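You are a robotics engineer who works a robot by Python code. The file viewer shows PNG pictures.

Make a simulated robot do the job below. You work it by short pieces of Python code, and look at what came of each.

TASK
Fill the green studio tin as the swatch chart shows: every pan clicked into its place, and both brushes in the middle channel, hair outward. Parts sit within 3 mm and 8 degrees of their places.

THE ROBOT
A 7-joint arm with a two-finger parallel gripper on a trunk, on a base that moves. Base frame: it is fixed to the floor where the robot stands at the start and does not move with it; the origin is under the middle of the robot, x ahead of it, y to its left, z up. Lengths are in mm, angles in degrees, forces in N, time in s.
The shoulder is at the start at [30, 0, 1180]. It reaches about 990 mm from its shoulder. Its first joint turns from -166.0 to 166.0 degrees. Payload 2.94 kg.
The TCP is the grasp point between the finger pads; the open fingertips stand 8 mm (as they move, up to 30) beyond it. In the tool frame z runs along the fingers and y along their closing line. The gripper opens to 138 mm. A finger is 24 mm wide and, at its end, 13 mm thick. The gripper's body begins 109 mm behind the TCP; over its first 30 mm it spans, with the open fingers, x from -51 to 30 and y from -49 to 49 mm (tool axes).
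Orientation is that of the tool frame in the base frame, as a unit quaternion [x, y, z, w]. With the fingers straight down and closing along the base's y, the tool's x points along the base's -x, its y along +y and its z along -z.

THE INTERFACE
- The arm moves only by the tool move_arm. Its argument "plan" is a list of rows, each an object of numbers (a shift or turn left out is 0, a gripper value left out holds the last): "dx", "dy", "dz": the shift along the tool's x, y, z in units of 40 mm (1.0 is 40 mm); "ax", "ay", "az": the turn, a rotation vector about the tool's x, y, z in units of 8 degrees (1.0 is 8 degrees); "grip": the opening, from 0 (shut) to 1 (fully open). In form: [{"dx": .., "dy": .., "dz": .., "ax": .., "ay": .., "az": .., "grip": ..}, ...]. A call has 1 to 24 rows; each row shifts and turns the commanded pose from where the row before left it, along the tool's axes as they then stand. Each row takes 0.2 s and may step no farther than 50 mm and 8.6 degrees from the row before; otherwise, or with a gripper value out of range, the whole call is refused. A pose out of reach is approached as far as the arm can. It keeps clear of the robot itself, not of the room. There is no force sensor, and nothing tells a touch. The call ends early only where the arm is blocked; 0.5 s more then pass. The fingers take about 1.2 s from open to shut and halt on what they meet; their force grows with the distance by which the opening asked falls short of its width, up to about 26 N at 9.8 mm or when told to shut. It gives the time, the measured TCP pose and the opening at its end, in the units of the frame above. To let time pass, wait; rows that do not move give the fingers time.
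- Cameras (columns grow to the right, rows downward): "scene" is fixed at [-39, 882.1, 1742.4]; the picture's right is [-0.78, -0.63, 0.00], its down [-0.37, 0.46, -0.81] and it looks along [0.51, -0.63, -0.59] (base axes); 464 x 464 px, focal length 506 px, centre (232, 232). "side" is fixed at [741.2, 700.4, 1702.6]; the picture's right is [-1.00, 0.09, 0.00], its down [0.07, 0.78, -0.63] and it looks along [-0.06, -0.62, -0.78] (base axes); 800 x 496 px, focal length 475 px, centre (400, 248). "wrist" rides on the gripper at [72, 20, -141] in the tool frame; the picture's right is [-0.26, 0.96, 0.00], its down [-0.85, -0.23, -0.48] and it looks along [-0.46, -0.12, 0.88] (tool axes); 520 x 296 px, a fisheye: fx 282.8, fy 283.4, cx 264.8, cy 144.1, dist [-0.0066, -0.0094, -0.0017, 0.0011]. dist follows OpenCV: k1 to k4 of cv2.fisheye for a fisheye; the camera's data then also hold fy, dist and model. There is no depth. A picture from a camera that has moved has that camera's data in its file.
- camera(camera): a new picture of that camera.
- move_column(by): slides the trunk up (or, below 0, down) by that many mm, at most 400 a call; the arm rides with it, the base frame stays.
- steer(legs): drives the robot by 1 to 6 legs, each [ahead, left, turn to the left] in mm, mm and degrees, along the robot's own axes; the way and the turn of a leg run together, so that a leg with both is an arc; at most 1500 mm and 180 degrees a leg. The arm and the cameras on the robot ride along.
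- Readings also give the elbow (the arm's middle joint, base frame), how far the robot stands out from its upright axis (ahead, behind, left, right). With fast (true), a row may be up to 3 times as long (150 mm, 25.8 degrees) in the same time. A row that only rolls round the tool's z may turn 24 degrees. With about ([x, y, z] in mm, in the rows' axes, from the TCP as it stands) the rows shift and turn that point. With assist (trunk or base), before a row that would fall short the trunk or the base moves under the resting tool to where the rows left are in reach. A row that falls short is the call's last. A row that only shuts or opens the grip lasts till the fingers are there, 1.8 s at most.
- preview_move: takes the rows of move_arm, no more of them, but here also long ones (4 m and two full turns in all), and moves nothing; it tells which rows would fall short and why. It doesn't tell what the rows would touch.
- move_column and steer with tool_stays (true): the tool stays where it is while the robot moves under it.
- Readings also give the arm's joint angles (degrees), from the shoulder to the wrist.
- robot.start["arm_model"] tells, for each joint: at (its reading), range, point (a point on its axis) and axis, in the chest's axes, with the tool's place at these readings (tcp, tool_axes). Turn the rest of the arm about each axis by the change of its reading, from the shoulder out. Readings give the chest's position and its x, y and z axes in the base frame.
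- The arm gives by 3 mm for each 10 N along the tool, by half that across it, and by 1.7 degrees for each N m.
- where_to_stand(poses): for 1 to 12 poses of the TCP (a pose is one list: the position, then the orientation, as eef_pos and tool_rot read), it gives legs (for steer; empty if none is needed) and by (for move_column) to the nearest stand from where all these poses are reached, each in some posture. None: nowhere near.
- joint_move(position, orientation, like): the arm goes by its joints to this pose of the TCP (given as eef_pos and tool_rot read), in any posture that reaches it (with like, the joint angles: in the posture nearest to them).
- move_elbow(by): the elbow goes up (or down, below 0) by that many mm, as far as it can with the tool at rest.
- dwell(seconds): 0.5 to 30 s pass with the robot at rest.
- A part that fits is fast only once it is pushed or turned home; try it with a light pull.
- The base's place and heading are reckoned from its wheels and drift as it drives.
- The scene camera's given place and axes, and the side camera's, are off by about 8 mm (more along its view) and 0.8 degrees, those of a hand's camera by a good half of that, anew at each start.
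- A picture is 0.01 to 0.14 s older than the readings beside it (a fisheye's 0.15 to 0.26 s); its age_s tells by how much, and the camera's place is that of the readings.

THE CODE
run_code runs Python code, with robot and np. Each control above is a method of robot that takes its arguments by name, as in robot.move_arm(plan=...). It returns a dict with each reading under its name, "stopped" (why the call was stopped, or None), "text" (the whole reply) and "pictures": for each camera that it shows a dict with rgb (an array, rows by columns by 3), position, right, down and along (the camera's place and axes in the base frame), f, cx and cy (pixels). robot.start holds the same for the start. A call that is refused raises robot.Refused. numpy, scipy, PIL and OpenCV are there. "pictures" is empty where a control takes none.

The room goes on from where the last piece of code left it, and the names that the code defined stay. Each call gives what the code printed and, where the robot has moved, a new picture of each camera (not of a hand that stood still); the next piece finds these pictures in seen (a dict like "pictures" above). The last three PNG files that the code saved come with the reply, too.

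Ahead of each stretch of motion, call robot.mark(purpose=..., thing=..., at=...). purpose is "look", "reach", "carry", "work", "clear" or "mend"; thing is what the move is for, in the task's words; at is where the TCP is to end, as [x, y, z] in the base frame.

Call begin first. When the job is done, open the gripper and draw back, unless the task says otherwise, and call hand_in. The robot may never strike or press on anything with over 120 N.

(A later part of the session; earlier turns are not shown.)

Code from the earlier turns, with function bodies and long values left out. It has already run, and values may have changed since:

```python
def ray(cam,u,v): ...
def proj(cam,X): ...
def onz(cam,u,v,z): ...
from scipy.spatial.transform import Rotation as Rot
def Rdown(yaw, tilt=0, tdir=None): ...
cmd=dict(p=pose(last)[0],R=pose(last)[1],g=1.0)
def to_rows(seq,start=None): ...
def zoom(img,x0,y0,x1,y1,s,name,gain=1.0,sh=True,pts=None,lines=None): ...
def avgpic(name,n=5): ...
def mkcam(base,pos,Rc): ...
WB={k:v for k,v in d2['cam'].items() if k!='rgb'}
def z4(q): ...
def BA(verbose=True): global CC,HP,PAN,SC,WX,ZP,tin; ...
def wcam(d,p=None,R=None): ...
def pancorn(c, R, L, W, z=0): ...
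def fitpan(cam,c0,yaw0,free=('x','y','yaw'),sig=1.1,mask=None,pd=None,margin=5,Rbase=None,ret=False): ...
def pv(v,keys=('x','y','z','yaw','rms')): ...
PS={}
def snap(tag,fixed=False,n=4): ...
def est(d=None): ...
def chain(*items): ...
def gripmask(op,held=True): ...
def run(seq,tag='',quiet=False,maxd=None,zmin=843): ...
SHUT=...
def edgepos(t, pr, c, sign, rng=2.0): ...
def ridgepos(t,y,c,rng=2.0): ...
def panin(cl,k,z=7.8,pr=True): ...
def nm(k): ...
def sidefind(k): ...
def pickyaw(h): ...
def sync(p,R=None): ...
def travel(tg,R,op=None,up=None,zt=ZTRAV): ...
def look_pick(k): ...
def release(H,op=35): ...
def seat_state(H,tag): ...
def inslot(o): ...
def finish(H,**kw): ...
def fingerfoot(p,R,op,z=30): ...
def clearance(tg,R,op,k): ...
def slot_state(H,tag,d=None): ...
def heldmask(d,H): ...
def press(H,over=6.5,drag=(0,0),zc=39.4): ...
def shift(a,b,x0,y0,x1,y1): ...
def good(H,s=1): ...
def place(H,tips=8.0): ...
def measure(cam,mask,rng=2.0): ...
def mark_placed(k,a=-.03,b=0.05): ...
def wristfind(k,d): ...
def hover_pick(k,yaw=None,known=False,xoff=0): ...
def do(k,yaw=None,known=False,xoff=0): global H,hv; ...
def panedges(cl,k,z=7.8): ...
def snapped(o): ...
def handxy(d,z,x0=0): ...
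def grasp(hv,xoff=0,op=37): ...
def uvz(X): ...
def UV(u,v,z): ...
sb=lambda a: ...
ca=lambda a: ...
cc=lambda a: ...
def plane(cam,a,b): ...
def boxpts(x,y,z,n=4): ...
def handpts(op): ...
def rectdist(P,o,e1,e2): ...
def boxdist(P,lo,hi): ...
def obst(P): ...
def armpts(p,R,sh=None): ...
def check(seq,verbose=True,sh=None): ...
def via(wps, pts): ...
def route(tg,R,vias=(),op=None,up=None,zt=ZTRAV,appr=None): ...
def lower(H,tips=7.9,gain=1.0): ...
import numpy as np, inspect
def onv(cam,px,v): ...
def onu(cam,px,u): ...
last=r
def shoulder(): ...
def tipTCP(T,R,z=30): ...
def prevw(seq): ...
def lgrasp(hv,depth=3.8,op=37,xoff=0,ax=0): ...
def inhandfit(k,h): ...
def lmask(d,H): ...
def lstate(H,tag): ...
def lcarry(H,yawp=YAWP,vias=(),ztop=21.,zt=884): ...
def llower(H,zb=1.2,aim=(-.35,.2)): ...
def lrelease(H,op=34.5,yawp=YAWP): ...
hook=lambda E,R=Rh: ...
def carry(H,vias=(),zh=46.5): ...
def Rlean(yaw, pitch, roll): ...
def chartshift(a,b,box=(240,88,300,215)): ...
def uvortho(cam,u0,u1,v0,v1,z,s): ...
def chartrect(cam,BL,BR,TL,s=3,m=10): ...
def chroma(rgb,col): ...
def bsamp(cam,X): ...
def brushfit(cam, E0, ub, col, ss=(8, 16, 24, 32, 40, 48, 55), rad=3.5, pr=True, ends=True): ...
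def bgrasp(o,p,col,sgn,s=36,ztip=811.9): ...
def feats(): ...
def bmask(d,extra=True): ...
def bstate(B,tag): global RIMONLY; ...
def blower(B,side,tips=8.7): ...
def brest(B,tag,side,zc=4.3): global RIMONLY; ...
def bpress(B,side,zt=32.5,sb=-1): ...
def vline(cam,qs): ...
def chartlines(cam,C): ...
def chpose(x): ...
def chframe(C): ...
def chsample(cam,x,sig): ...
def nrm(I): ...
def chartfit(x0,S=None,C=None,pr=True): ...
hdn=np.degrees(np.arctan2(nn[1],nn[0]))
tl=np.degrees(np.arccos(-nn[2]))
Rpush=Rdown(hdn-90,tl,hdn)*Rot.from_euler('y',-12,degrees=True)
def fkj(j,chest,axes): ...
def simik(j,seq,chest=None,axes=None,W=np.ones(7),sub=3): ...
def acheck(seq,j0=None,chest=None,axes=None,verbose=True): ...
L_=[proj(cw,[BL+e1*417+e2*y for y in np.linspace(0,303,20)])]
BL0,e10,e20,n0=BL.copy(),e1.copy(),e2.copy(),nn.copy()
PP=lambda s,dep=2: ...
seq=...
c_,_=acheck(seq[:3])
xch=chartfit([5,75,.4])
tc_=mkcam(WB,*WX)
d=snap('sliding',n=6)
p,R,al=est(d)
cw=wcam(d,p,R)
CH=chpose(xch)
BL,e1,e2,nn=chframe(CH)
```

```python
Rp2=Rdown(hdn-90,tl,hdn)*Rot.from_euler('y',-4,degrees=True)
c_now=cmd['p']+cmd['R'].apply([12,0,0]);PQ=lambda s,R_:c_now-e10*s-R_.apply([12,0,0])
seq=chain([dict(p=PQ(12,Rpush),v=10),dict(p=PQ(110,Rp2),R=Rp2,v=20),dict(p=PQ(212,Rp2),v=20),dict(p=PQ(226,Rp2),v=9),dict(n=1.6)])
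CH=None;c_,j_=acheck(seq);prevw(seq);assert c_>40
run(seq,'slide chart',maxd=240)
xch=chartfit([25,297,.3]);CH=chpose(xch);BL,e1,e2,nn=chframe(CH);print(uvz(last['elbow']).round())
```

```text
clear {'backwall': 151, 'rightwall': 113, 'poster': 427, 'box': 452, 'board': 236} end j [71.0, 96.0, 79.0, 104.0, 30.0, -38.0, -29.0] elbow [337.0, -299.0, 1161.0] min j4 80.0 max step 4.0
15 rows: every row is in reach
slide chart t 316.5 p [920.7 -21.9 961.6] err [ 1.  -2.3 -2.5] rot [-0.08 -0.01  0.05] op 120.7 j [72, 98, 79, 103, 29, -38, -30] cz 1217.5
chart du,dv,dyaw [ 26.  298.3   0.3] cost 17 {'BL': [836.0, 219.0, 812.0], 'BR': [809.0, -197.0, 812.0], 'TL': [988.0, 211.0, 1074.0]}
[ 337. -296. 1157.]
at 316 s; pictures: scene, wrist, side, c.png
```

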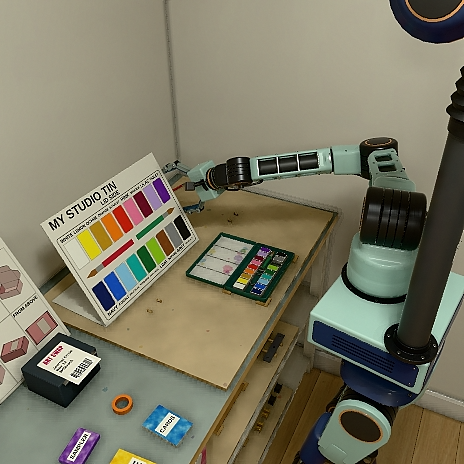

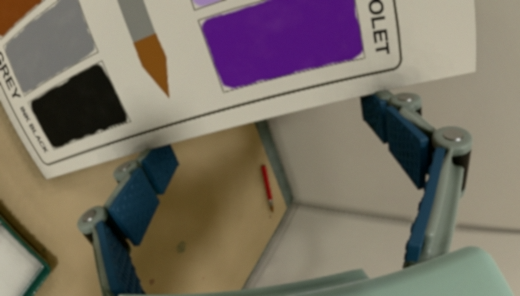

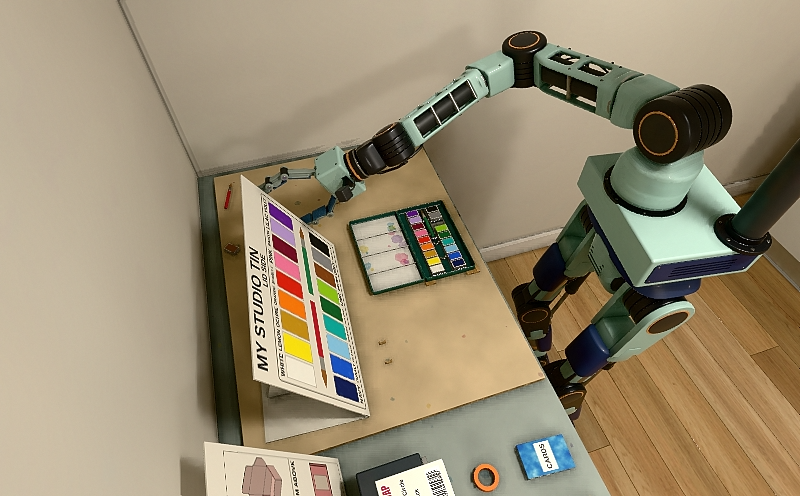

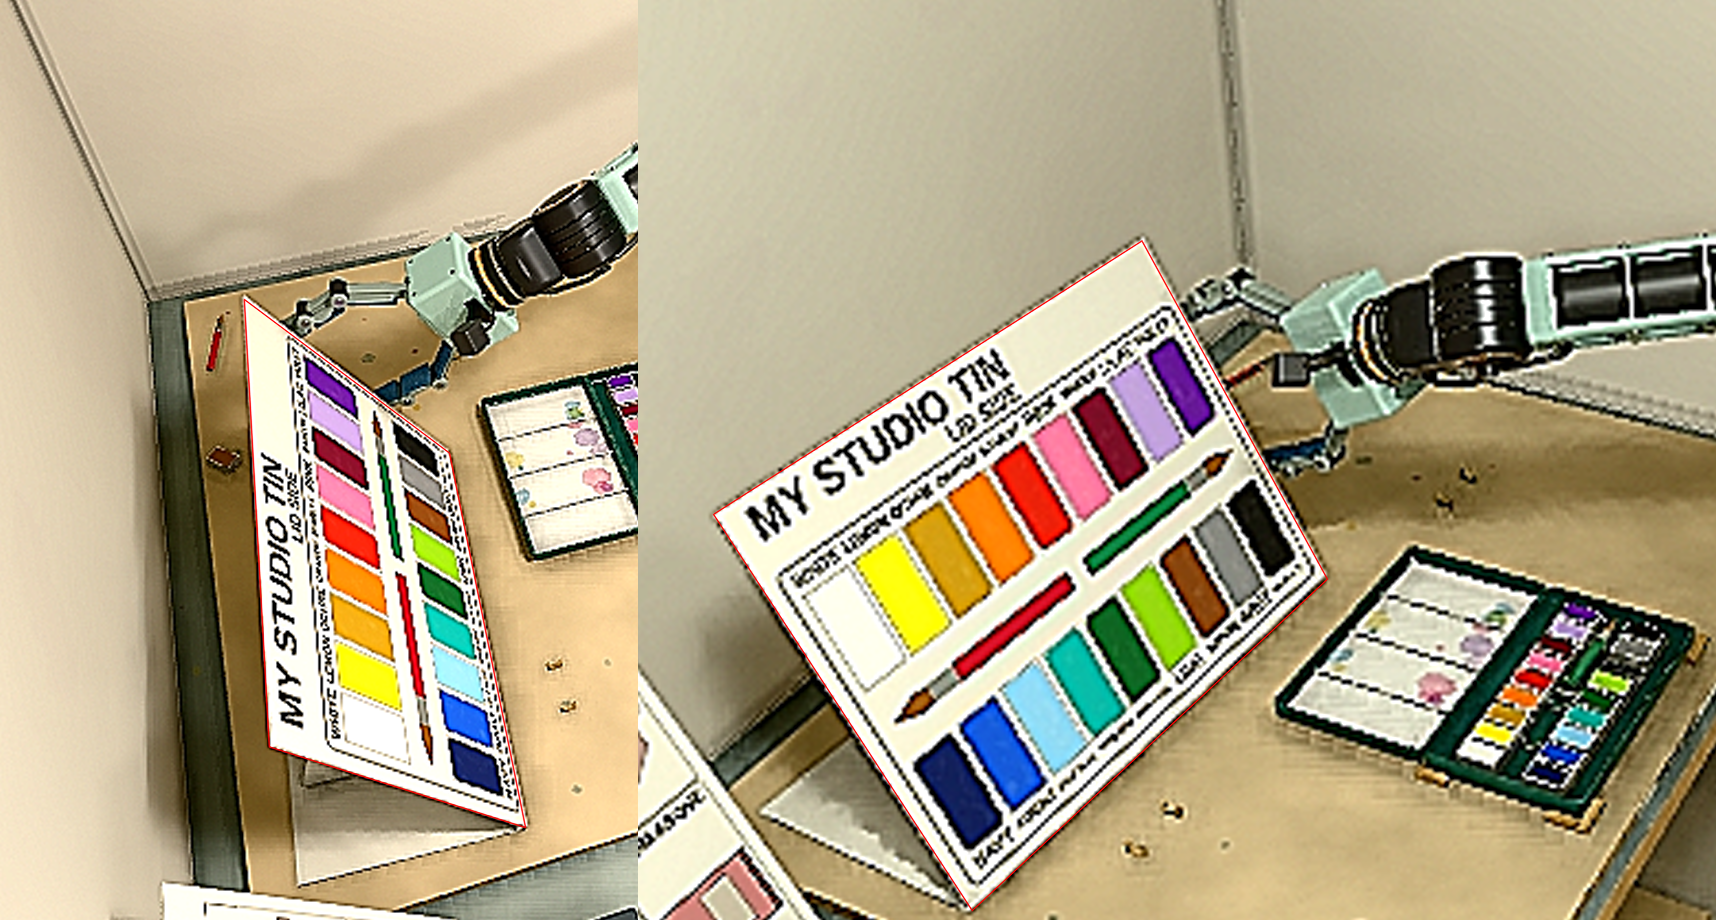

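```python
p,R,al=est();sync(p,R)
SC['rgb']=avgpic('side',6)['rgb']
RE0=UV(1046,-397,814.8);RE1=UV(1027,-485,814.8);rub=(RE1-RE0)/np.linalg.norm(RE1-RE0)
ob=brushfit(SC,RE0,rub,'red',ss=(10,20,30,40,50));print(uvz(ob['E0']).round(1))
g=fitpan(SC,[PS['brown']['x'],PS['brown']['y'],ZP],PS['brown']['yaw'],sig=.5,margin=3);print(pv(g))
hdr=np.degrees(np.arctan2(ob['ub'][1],ob['ub'][0]))+90;Rf=Rdown(hdr,32,hdr);P1=UV(900,-345,895)
w=[dict(p=p+e1*22,v=14),dict(p=p+e1*60+[0,0,-8],v=30),dict(p=P1,R=Rf,op=24,w=8.4)]
seqA=chain(w);c_,jA=acheck(seqA[1:]);prevw(seqA)
def simbase(j,q,Q,ch1,n=12):
    ch0=np.array(last['chest position'])
    for t in np.linspace(0,1,n+1)[1:]:
        j,P_=simik(j,[(q,Q,0)],chest=ch0+(ch1-ch0)*t)[0];print(j.round(),uvz(P_[3]).round())
    return j
ch1=UV(205,-238,last['chest position'][2]);jB=simbase(jA,P1,Rf,ch1,6)
```

```text
brush [1106.47 -166.99  814.8 ] heading -91.15 {'w': 7.19, 'res': 0.16, 's0': -4.0, 's1': 57.5}
[1046.2 -397.   814.8]
{'x': 1073.61, 'y': -30.03, 'z': 821.77, 'yaw': -31.13, 'rms': 8.92}
clear {'backwall': 152, 'rightwall': 175, 'poster': 456, 'box': 483, 'chart': 31, 'board': 228} end j [25.0, 67.0, -2.0, 64.0, 35.0, 23.0, -50.0] elbow [526.0, -143.0, 1327.0] min j4 64.0 max step 12.0
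14 rows: every row is in reach
[ 22.  63.  -1.  72.  36.  17. -49.] [ 529. -170. 1350.]
[ 18.  60.  -0.  79.  37.  12. -48.] [ 532. -196. 1367.]
[ 14.  58.  -0.  84.  38.   8. -45.] [ 536. -219. 1380.]
[  9.  56.  -1.  88.  40.   5. -43.] [ 540. -238. 1390.]
[  2.  55.  -3.  91.  42.   3. -40.] [ 544. -252. 1397.]
[ -5.  54.  -7.  93.  45.   1. -36.] [ 546. -261. 1400.]
at 316 s; pictures: scene, wrist, side
```

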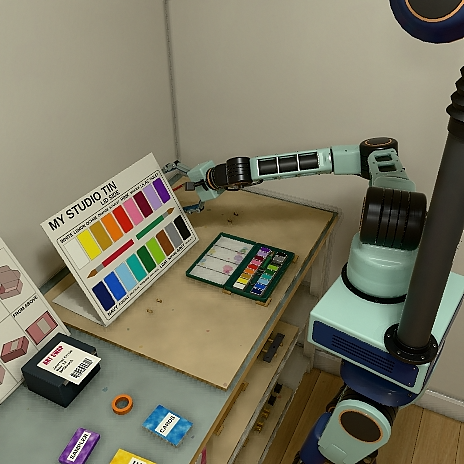

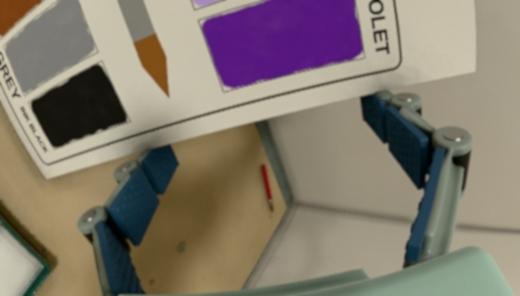

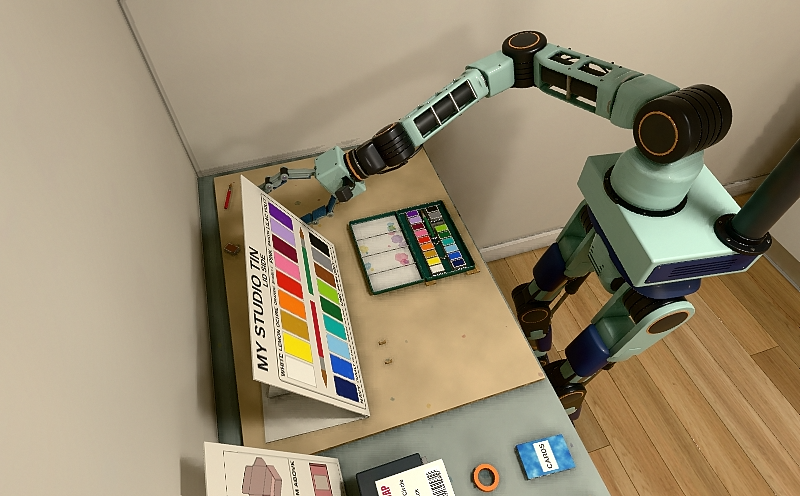

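```python
P1=UV(935,-350,895)
w=[dict(p=p+e1*22,v=14),dict(p=p+e1*60+[0,0,-8],v=30),dict(p=P1,R=Rf,op=24,w=8.4)]
seqA=chain(w);c_,jA=acheck(seqA[1:]);assert c_>20
r=robot.preview_move(plan=to_rows(seqA));assert 'fall short' not in r['text'],r['text']
robot.mark(purpose='reach',thing='red brush',at=UV(1039,-428,843).tolist())
run(seqA,'toward red brush',maxd=300)
el=uvz(last['elbow']);print('elbow',el.round());assert el[1]>-220 and el[2]>1270
A=np.array(last['chest axes']);dl=UV(206,-236,0)-np.array(last['chest position'])*[1,1,0];leg=[float(dl@A[0]),float(dl@A[1]),0.];print(leg)
r=robot.steer(legs=[leg],tool_stays=True);last=r;print(r['text']);print('chest uv',uvz(r['chest position']).round(1),'elbow',uvz(r['elbow']).round())
p,R,al=est();print(uvz(p).round(1),al.round(1))
```

```text
clear {'backwall': 142, 'rightwall': 170, 'poster': 456, 'box': 483, 'chart': 31, 'board': 228} end j [22.0, 73.0, -7.0, 51.0, 34.0, 29.0, -43.0] elbow [543.0, -134.0, 1290.0] min j4 51.0 max step 13.0
toward red brush t 319.9 p [ 987.5 -144.6  895.8] err [-0.3 -0.1  0.8] rot [ 0.17 -0.05  0.13] op 24.4 j [23, 74, -6, 50, 32, 29, -42] cz 1224.0
elbow [ 538. -137. 1288.]
[37.1083627736541, -284.75980249821475, 0.0]
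clock: 326.1
eef_pos: [984.0, -144.0, 896.5]
tool_rot: [0.009, 0.961, -0.002, 0.277]
opening: 24.4
joint angles: [-6.8, 58.8, -10.1, 84.3, 36.2, 6.4, -25.6]
elbow: [601.0, -130.0, 1379.0]
trunk travel left (down, up): [-444.0, 10.0]
robot x, y, heading: [247.3, -186.0, 4.6]
stands out: [766.0, 283.0, 283.0, 283.0]
chest position: [246.9, -185.4, 1223.4]
chest axes: [[0.9972, 0.0749, 0.0002], [-0.0749, 0.9972, -0.0002], [-0.0002, 0.0002, 1.0]]
chest uv [ 202.1 -233.4 1223.4] elbow [ 560. -254. 1379.]
[ 931.7 -348.3  896.5] [[ 984.  -144.   896.5]
 [ 984.1 -143.7  896.3]
 [ 984.5 -142.8  896.5]]
at 326 s; pictures: scene, wrist, side
```

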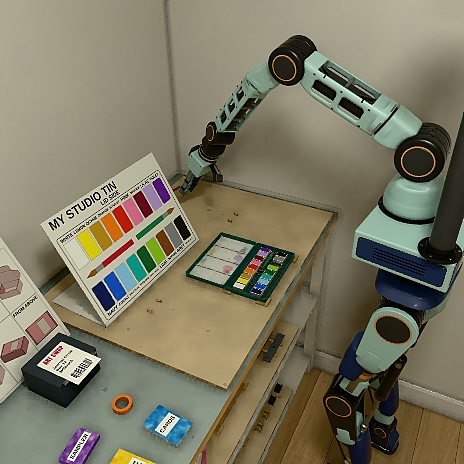

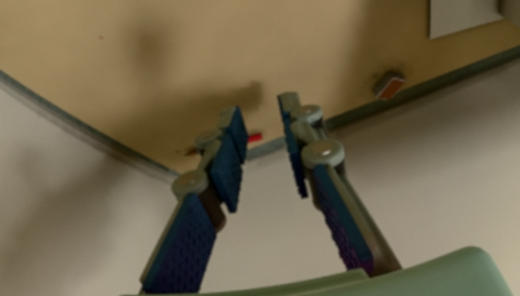

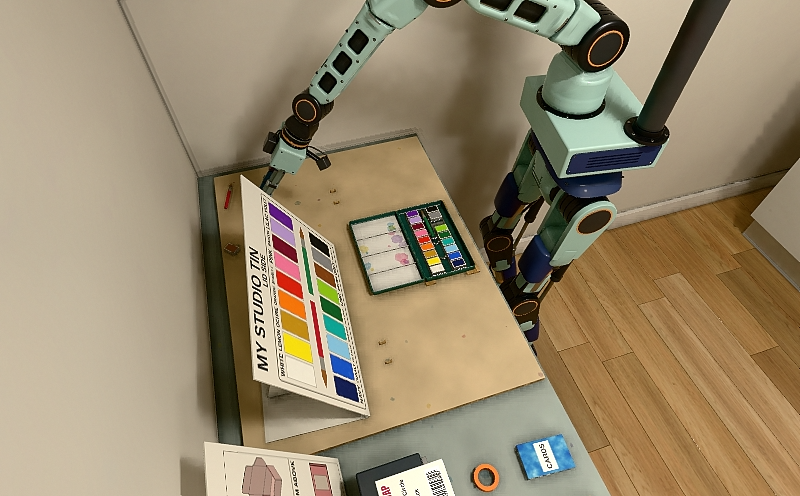

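```python
d=snap('toward red',n=8);p,R,al=est(d);sync(p,R);cw=wcam(d,p,R)
hb=fitpan(cw,onz(cw,390,88,ZP),-31,sig=1.25,margin=3);print(pv(hb),'drift',np.round([hb['x']-g['x'],hb['y']-g['y'],hb['yaw']-g['yaw']],1))
he=onz(cw,262,137,814.8);print('handle end',he.round(1),'side',(ob['E0']+ob['ub']*ob['s0']).round(1))
cs=pancorn(np.array([hb['x'],hb['y'],ZP]),Rot.from_euler('z',hb['yaw'],degrees=True),30.2,19)
zoom(d['cam']['rgb'],160,40,440,200,5,'a.png',1.5,lines=[proj(cw,np.vstack([cs,cs[:1]])),proj(cw,[ob['E0']+ob['ub']*s for s in(-4,88)])])
```

```text
{'x': 1075.36, 'y': -26.94, 'z': 821.77, 'yaw': -35.44, 'rms': 2.92} drift [ 1.7  3.1 -4.3]
handle end [1113.9 -165.8  814.8] side [1106.6 -163.   814.8]
at 326 s; pictures: a.png
```

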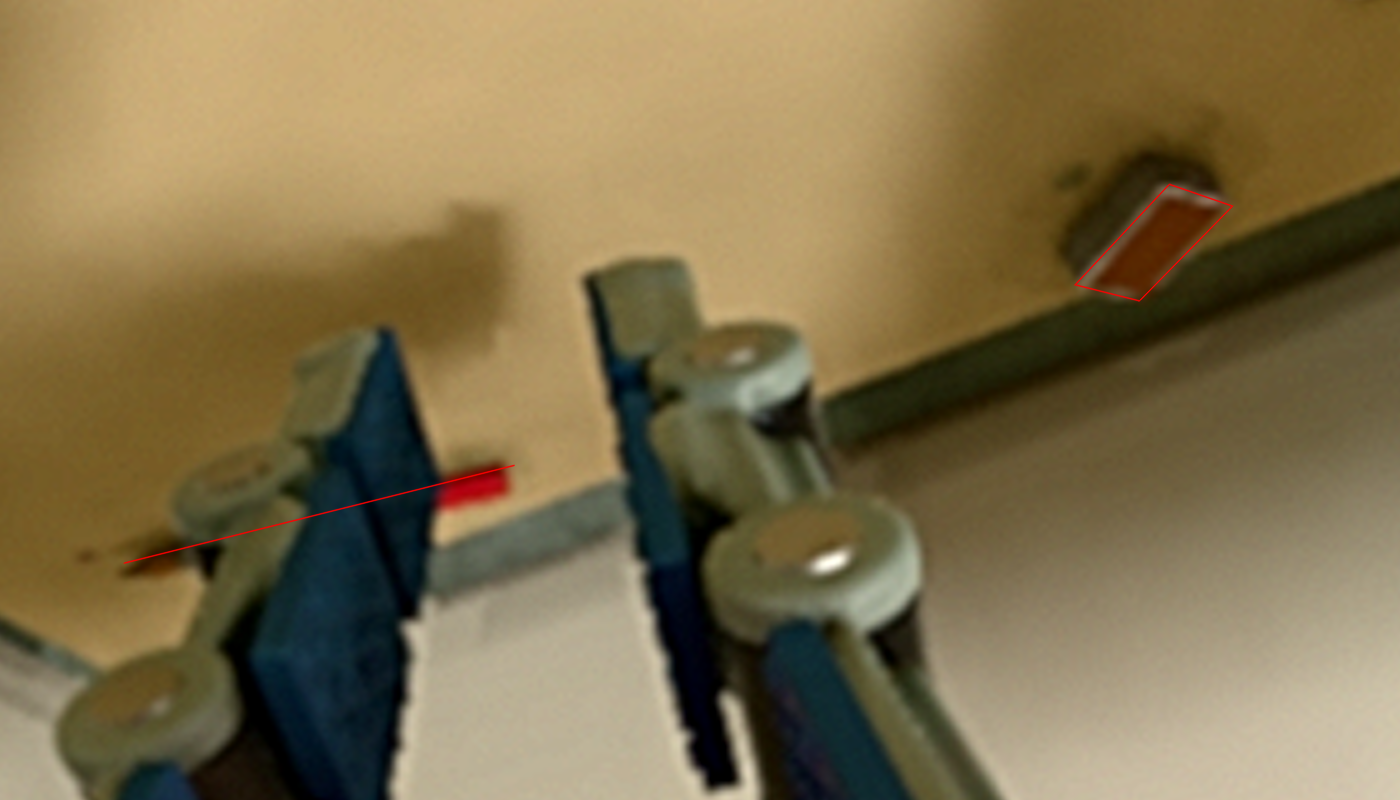

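```python
dvr=np.array([np.cos(np.radians(hdr)),np.sin(np.radians(hdr)),0]);Gr=ob['E0']+ob['ub']*31+dvr*4
Rf=Rdown(hdr,34,hdr);hook=lambda E,R=Rf:np.array(E)-R.apply([12,0,29.7])
tg=hook(Gr+dvr*9+[0,0,14])
seq=chain([dict(p=tg-dvr*20+[0,5,12],R=Rf,v=40),dict(p=tg,v=20),dict(n=2)])
ext=[(hook(Gr+dvr*9+[0,0,-1.5]),Rf,24/138)];c_,j_=acheck(seq+ext);prevw(seq+ext);print(tg)
assert c_>20
r=robot.preview_move(plan=to_rows(seq+ext));assert 'fall short' not in r['text']
run(seq,'behind red brush',maxd=200)
d=snap('behind red brush',n=8);p,R,al=est(d);cw=wcam(d,p,R)
o=brushfit(cw,ob['E0']+dvr*4,ob['ub'],'red',ss=(8,16,24,32,40,48));print('lower edge',(p+R.apply([12,0,29.7])).round(1))
zoom(d['cam']['rgb'],160,20,360,160,6,'a.png',1.5,lines=[proj(cw,[o['E0']+o['ub']*s for s in(-4,88)])])
```

```text
clear {'backwall': 33, 'rightwall': 94, 'poster': 580, 'box': 622, 'chart': 103, 'board': 207} end j [-1.0, 88.0, -23.0, 33.0, 34.0, 29.0, -13.0] elbow [589.0, -294.0, 1206.0] min j4 33.0 max step 11.0
8 rows: every row is in reach
[1112.18724667 -198.10971671  860.13273075]
behind red brush t 327.8 p [1112.7 -199.6  860.1] err [ 0.5 -1.5 -0. ] rot [ 0.15  0.03 -0.12] op 24.4 j [-1, 86, -22, 35, 33, 29, -14] cz 1223.4
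brush [1105.54 -166.98  814.8 ] heading -88.56 {'w': 8.75, 'res': 0.64, 's0': -0.6, 's1': 60.0}
lower edge [1119.1 -199.3  827.5]
at 328 s; pictures: scene, wrist, side, a.png
```

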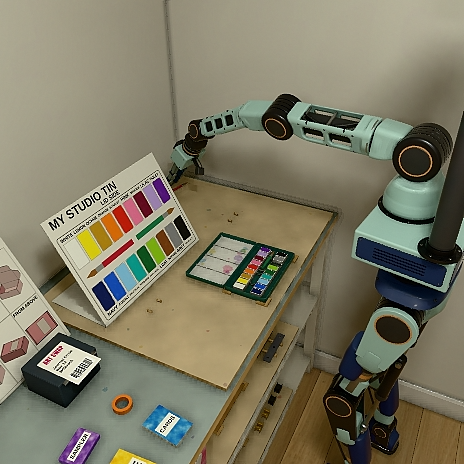

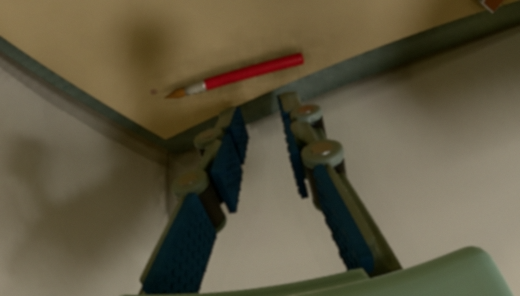

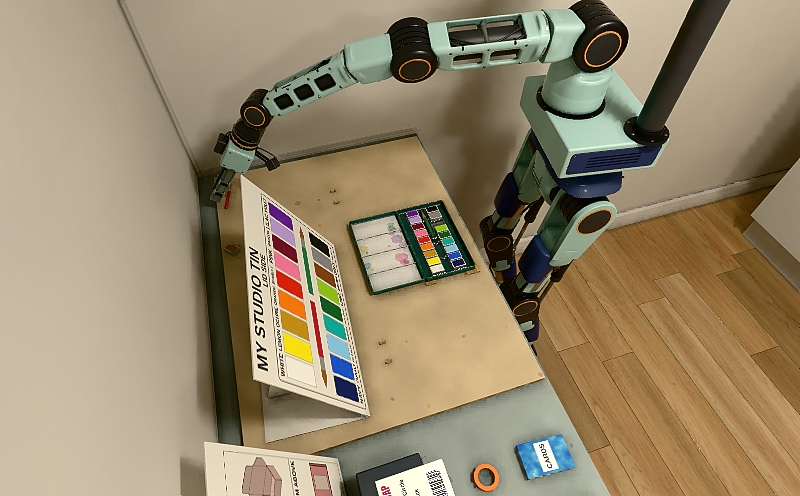

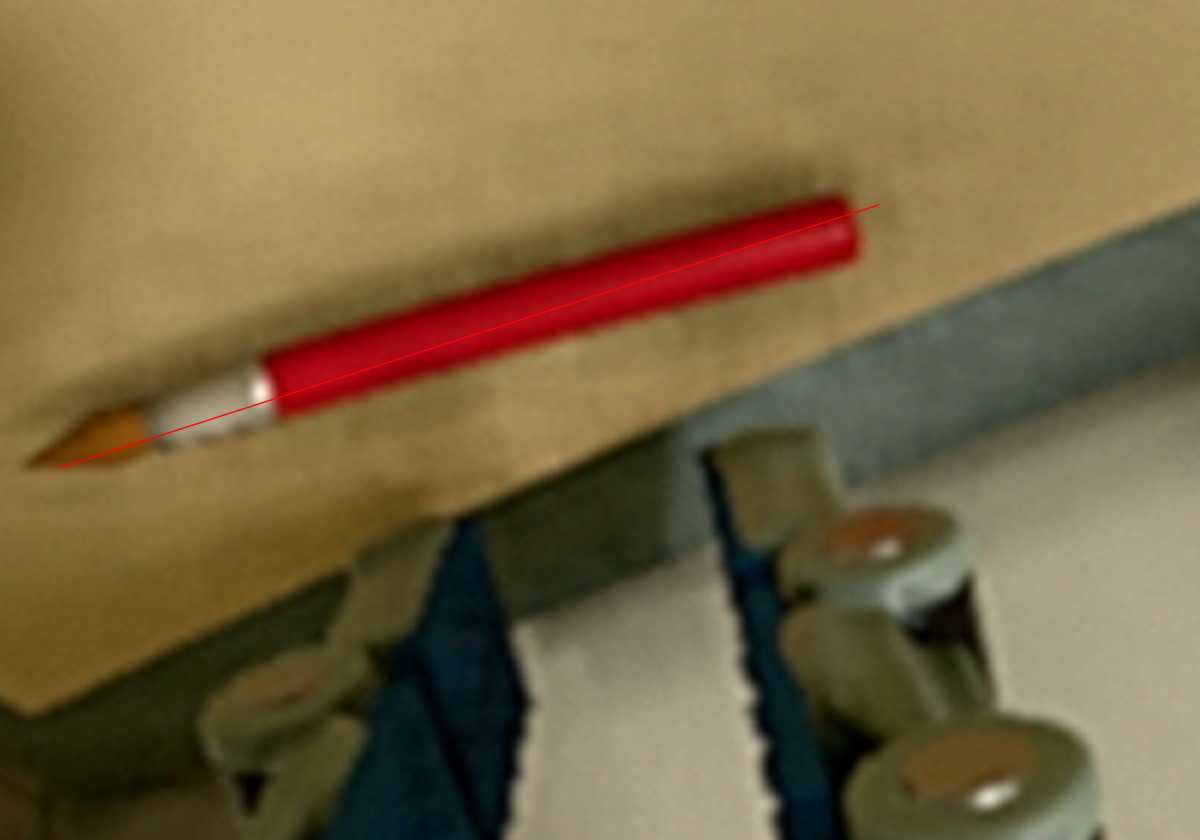

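```python
sync(p,cmd['R']);Eh=np.array([1115.5,-202,813.8])
robot.mark(purpose='work',thing='red brush',at=hook(Eh-dvr*155).tolist())
seq=chain([dict(p=hook(Eh),v=7)],[dict(p=hook(Eh-dvr*8),v=5),dict(p=hook(Eh-dvr*38),v=10),dict(p=hook(Eh-dvr*43),v=3),dict(n=2)])
c_,j_=acheck(seq);assert c_>20
run(seq,'draw red brush',maxd=60,zmin=843)
d=snap('drawing red',n=3);p,R,al=est(d);cw=wcam(d,p,R);print('lower edge',(p+R.apply([12,0,29.7])).round(1))
zoom(d['cam']['rgb'],160,20,360,160,6,'a.png',1.5)
```

```text
clear {'backwall': 34, 'rightwall': 91, 'poster': 621, 'box': 649, 'chart': 146, 'board': 208} end j [-1.0, 76.0, -13.0, 58.0, 35.0, 15.0, -25.0] elbow [585.0, -291.0, 1280.0] min j4 35.0 max step 5.0
draw red brush t 330.3 p [1065.6 -201.5  846.4] err [-0.3 -0.5  1.3] rot [ 0.15  0.03 -0.12] op 24.4 j [0, 76, -12, 58, 34, 15, -24] cz 1223.4
lower edge [1072.  -200.3  814.2]
at 330 s; pictures: scene, wrist, side, a.png
```

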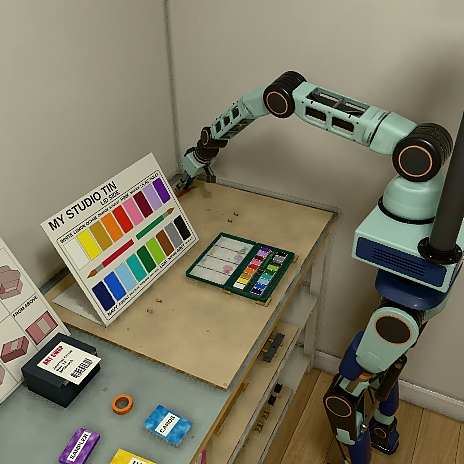

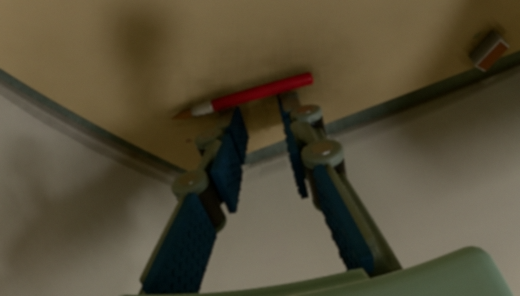

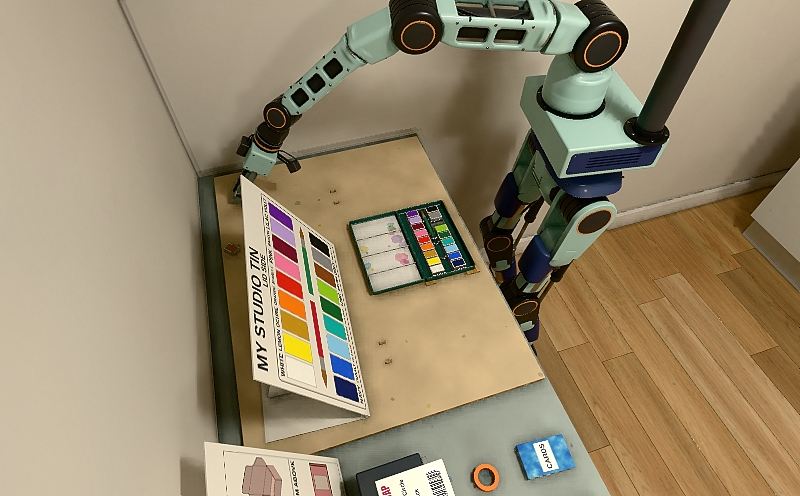

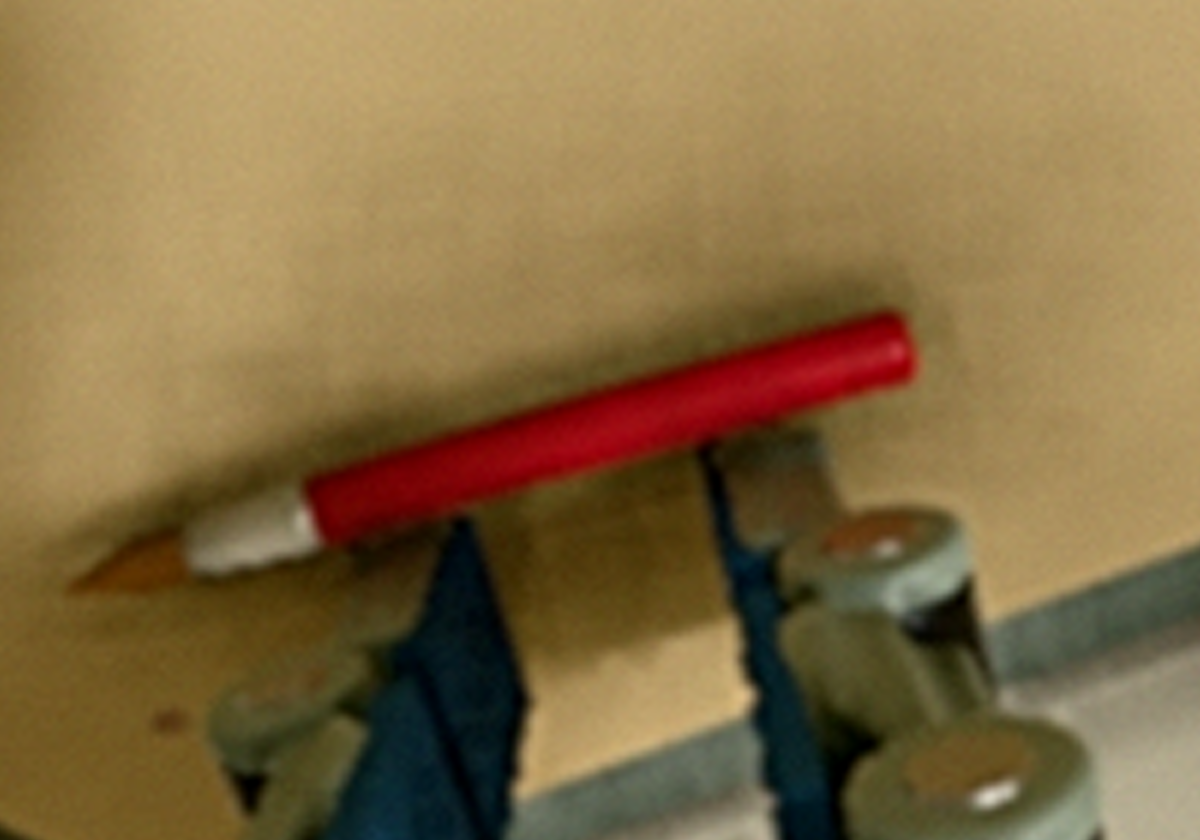

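```python
off=cmd['p']-p;E_=lambda s:Eh-dvr*s+[0,0,-.2];Rm=Rdown(hdr,22,hdr)
seq=chain([dict(p=hook(E_(52))+off*[0,0,1],v=7),dict(p=hook(E_(148),Rm)+off*[0,0,1],R=Rm,v=16),dict(p=hook(E_(158),Rm)+off*[0,0,1],v=5),dict(n=2)])
c_,j_=acheck(seq);assert c_>20
print([round(float((q+Q.apply([12,0,29.7]))[2]),1) for q,Q,g_ in seq])
run(seq,'draw red brush',maxd=140,zmin=842)
d=snap('drawn red',n=8);p,R,al=est(d);cw=wcam(d,p,R);El=p+R.apply([12,0,29.7]);print('lower edge',El.round(1))
zoom(d['cam']['rgb'],160,20,360,160,6,'a.png',1.5)
```

```text
clear {'backwall': 86, 'rightwall': 103, 'poster': 617, 'box': 651, 'chart': 140, 'board': 207} end j [-2.0, 64.0, -13.0, 79.0, 33.0, 18.0, -25.0] elbow [569.0, -277.0, 1349.0] min j4 61.0 max step 3.0
[813.4, 813.1, 813.0, 813.0, 813.0, 813.1, 813.1, 813.2, 813.2, 813.2, 813.2]
draw red brush t 332.6 p [ 959.7 -199.9  847. ] err [ 2.2 -1.1  1.8] rot [ 0.24 -0.26 -0.08] op 24.4 j [-2, 64, -12, 79, 32, 18, -25] cz 1223.4
lower edge [ 958.7 -199.3  814.4]
at 333 s; pictures: scene, wrist, side, a.png
```

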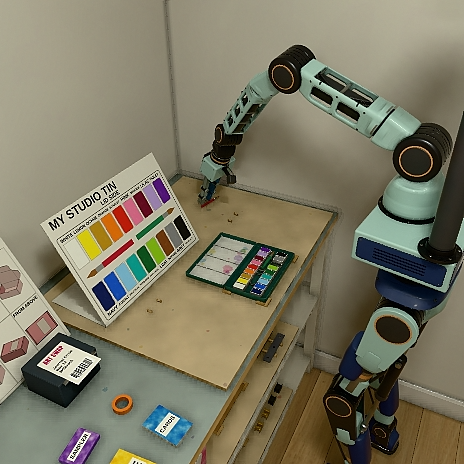

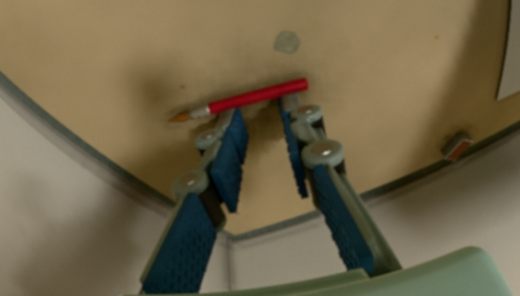

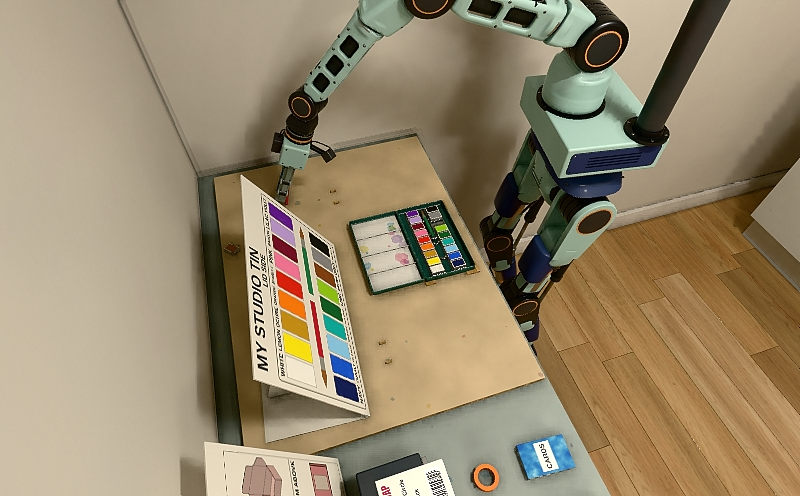

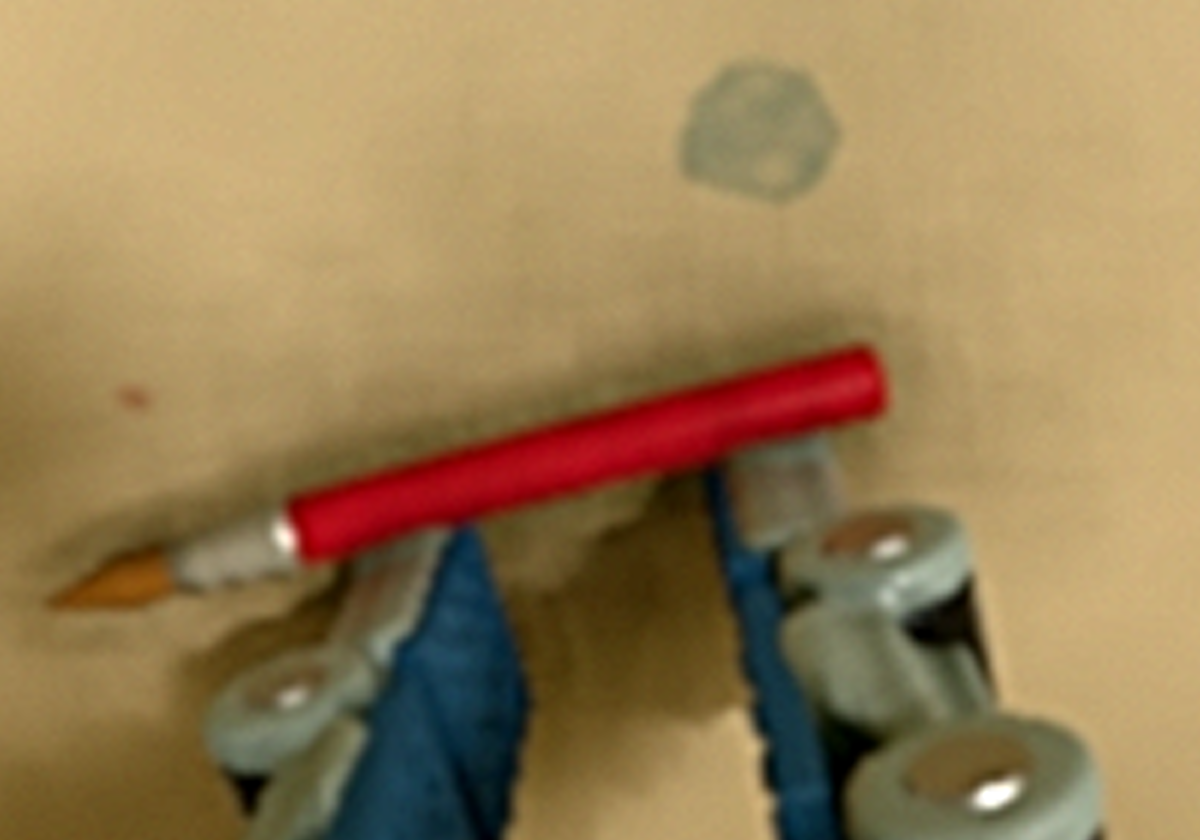

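```python
RB=dict(E0=np.array([954.,-169.5,814.8]),ub=np.array([np.cos(np.radians(-91.5)),np.sin(np.radians(-91.5)),0]))
sync(p,R);az=24.;dvb=np.array([np.cos(np.radians(az)),np.sin(np.radians(az)),0]);lf=np.cross([0,0,1],dvb)
Rb=Rdown(az,34,az);hookb=lambda E,R=Rb:np.array(E)-R.apply([12,0,28.8])
cb=np.array([hb['x']-.5,hb['y']-1,ZP]);tg=hookb(cb+dvb*23+lf*0+[0,0,8])
w=[dict(p=p+dvr*8+[0,0,14],v=14),dict(p=p+[28,18,28],v=30),dict(p=tg+UV(-22,-24,14),R=Rb,op=8,v=40),dict(p=tg,v=18),dict(n=2)]
seq=chain(w);ext=[(hookb(cb+dvb*23+[0,0,-5]),Rb,8/138)];c_,j_=acheck(seq+ext);assert c_>14
r=robot.preview_move(plan=to_rows(seq+ext));assert 'fall short' not in r['text'],r['text']
robot.mark(purpose='reach',thing='brown pan',at=ext[0][0].tolist())
run(seq,'behind brown',maxd=260)
d=snap('behind brown',n=8);p,R,al=est(d);cw=wcam(d,p,R)
hb2=fitpan(cw,cb,-33,sig=1.25,margin=4,mask=SHUT);print(pv(hb2));El=p+R.apply([12,0,28.8]);cb=np.array([hb2['x'],hb2['y'],ZP])
print('edge rel. pan: along %.1f left %.1f up %.1f'%((El-cb)@dvb,(El-cb)@lf,El[2]-ZP))
cs=pancorn(cb,Rot.from_euler('z',hb2['yaw'],degrees=True),30.2,19)
zoom(d['cam']['rgb'],170,20,370,170,6,'a.png',1.5,lines=[proj(cw,np.vstack([cs,cs[:1]]))])
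```

```text
clear {'backwall': 19, 'rightwall': 119, 'poster': 475, 'box': 552, 'chart': 26, 'board': 210} end j [-6.0, 85.0, -6.0, 35.0, 27.0, 29.0, -33.0] elbow [593.0, -254.0, 1218.0] min j4 35.0 max step 7.0
behind brown t 335.5 p [1089.9  -20.9  859.5] err [-0.3  0.2 -0.9] rot [-0.34  0.43 -0.3 ] op 8.2 j [-6, 83, -5, 37, 25, 29, -32] cz 1223.4
{'x': 1073.98, 'y': -28.16, 'z': 821.77, 'yaw': -32.49, 'rms': 2.76}
edge rel. pan: along 23.1 left 1.0 up 7.2
at 336 s; pictures: scene, wrist, side, a.png
```

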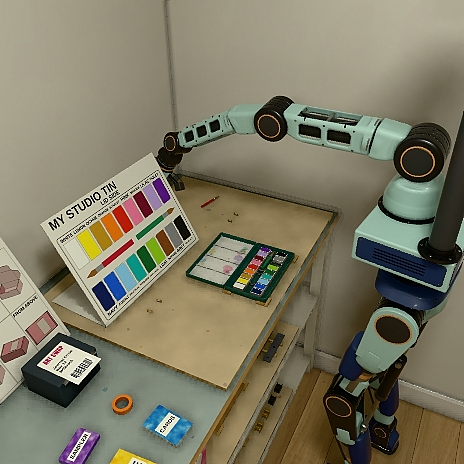

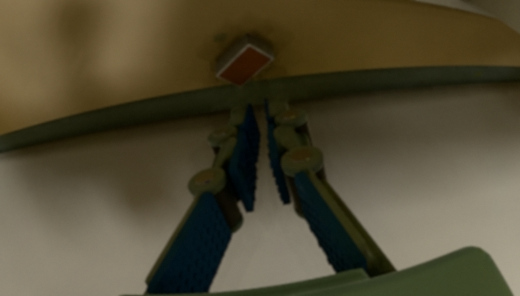

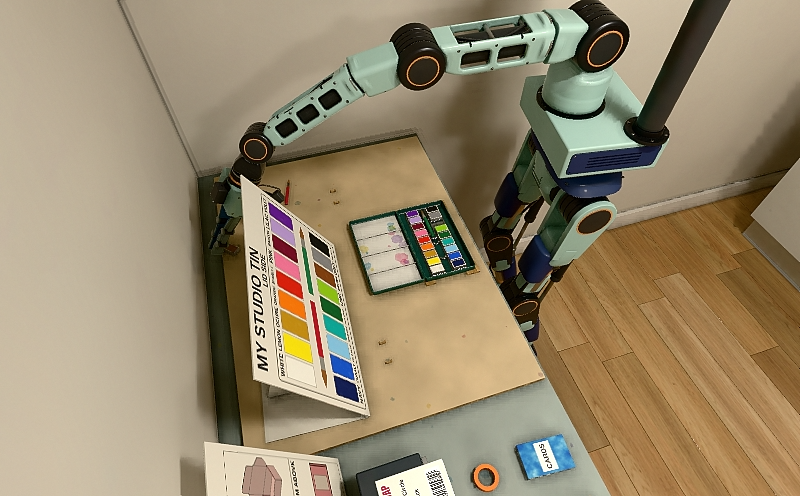

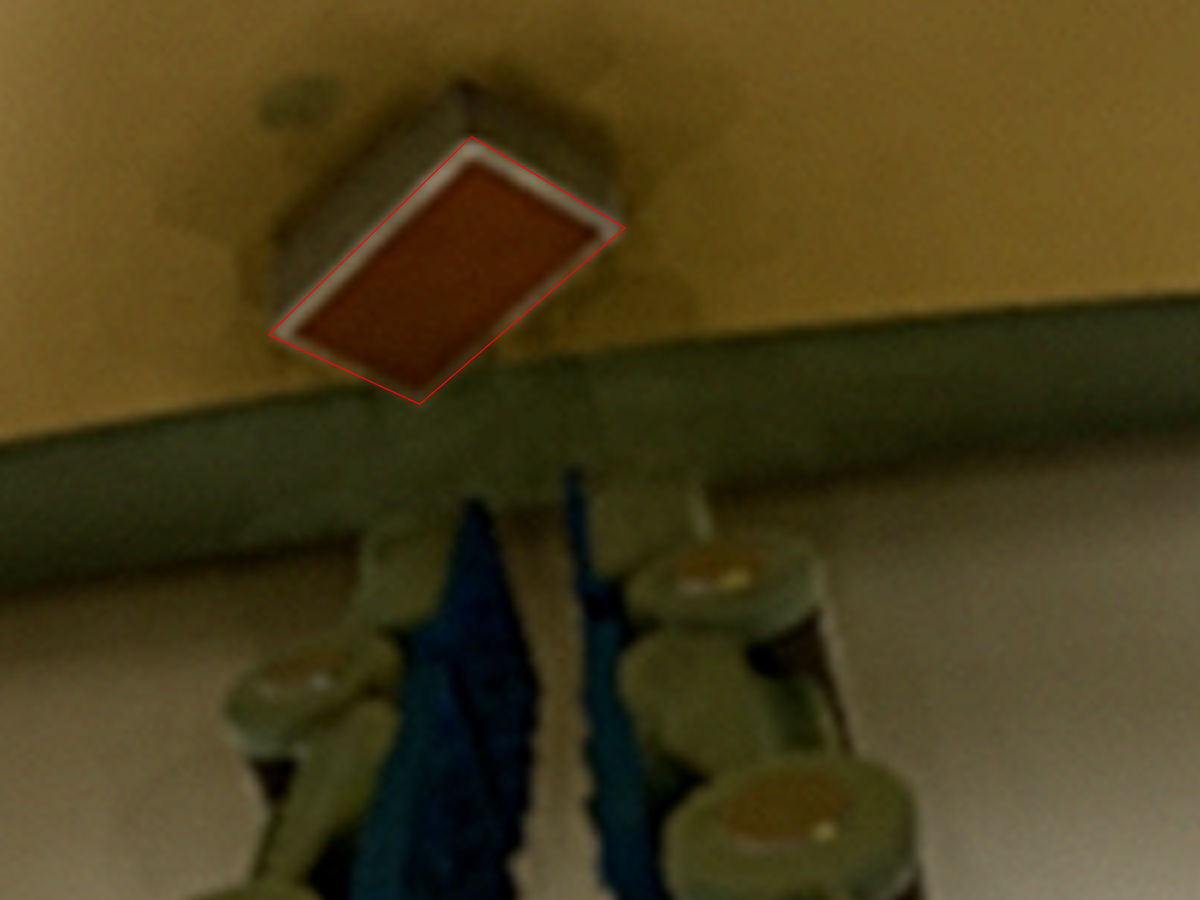

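```python
sync(p,cmd['R']);Eh=cb+dvb*23+lf*.5+[0,0,-5.2];Rm=Rdown(az,22,az)
robot.mark(purpose='work',thing='brown pan',at=hookb(Eh-dvb*163,Rm).tolist())
seq=chain([dict(p=hookb(Eh),v=7)],[dict(p=hookb(Eh-dvb*14),v=7),dict(p=hookb(Eh-dvb*150+[0,0,-.6],Rm),R=Rm,v=20),dict(p=hookb(Eh-dvb*163+[0,0,-.6],Rm),v=9),dict(n=2)])
c_,j_=acheck(seq);assert c_>14
run(seq,'draw brown',maxd=180,zmin=843)
d=snap('drawn brown',n=8);p,R,al=est(d);cw=wcam(d,p,R);El=p+R.apply([12,0,28.8])
g0=El-dvb*12+lf*6;g0[2]=ZP
h=min([fitpan(cw,g0,y_,sig=1.25,margin=4,mask=gripmask(d['op'],False)|SHUT) for y_ in(-66,-50)],key=lambda v:v['rms']);print(pv(h),uvz([h['x'],h['y'],0]).round())
cs=pancorn(np.array([h['x'],h['y'],ZP]),Rot.from_euler('z',h['yaw'],degrees=True),30.2,19)
zoom(d['cam']['rgb'],170,20,370,170,6,'a.png',1.5,lines=[proj(cw,np.vstack([cs,cs[:1]]))])
```

```text
clear {'backwall': 20, 'rightwall': 208, 'poster': 474, 'box': 551, 'chart': 23, 'board': 210} end j [-2.0, 63.0, -1.0, 79.0, 25.0, 18.0, -40.0] elbow [567.0, -272.0, 1354.0] min j4 35.0 max step 6.0
draw brown t 338.4 p [947.1 -83.7 848.5] err [0.9 0.8 1.3] rot [-0.17  0.03 -0.15] op 8.2 j [-2, 63, -1, 79, 24, 18, -39] cz 1223.4
{'x': 933.36, 'y': -83.34, 'z': 821.77, 'yaw': -65.5, 'rms': 4.93} [ 895. -279.    0.]
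at 338 s; pictures: scene, wrist, side, a.png
```

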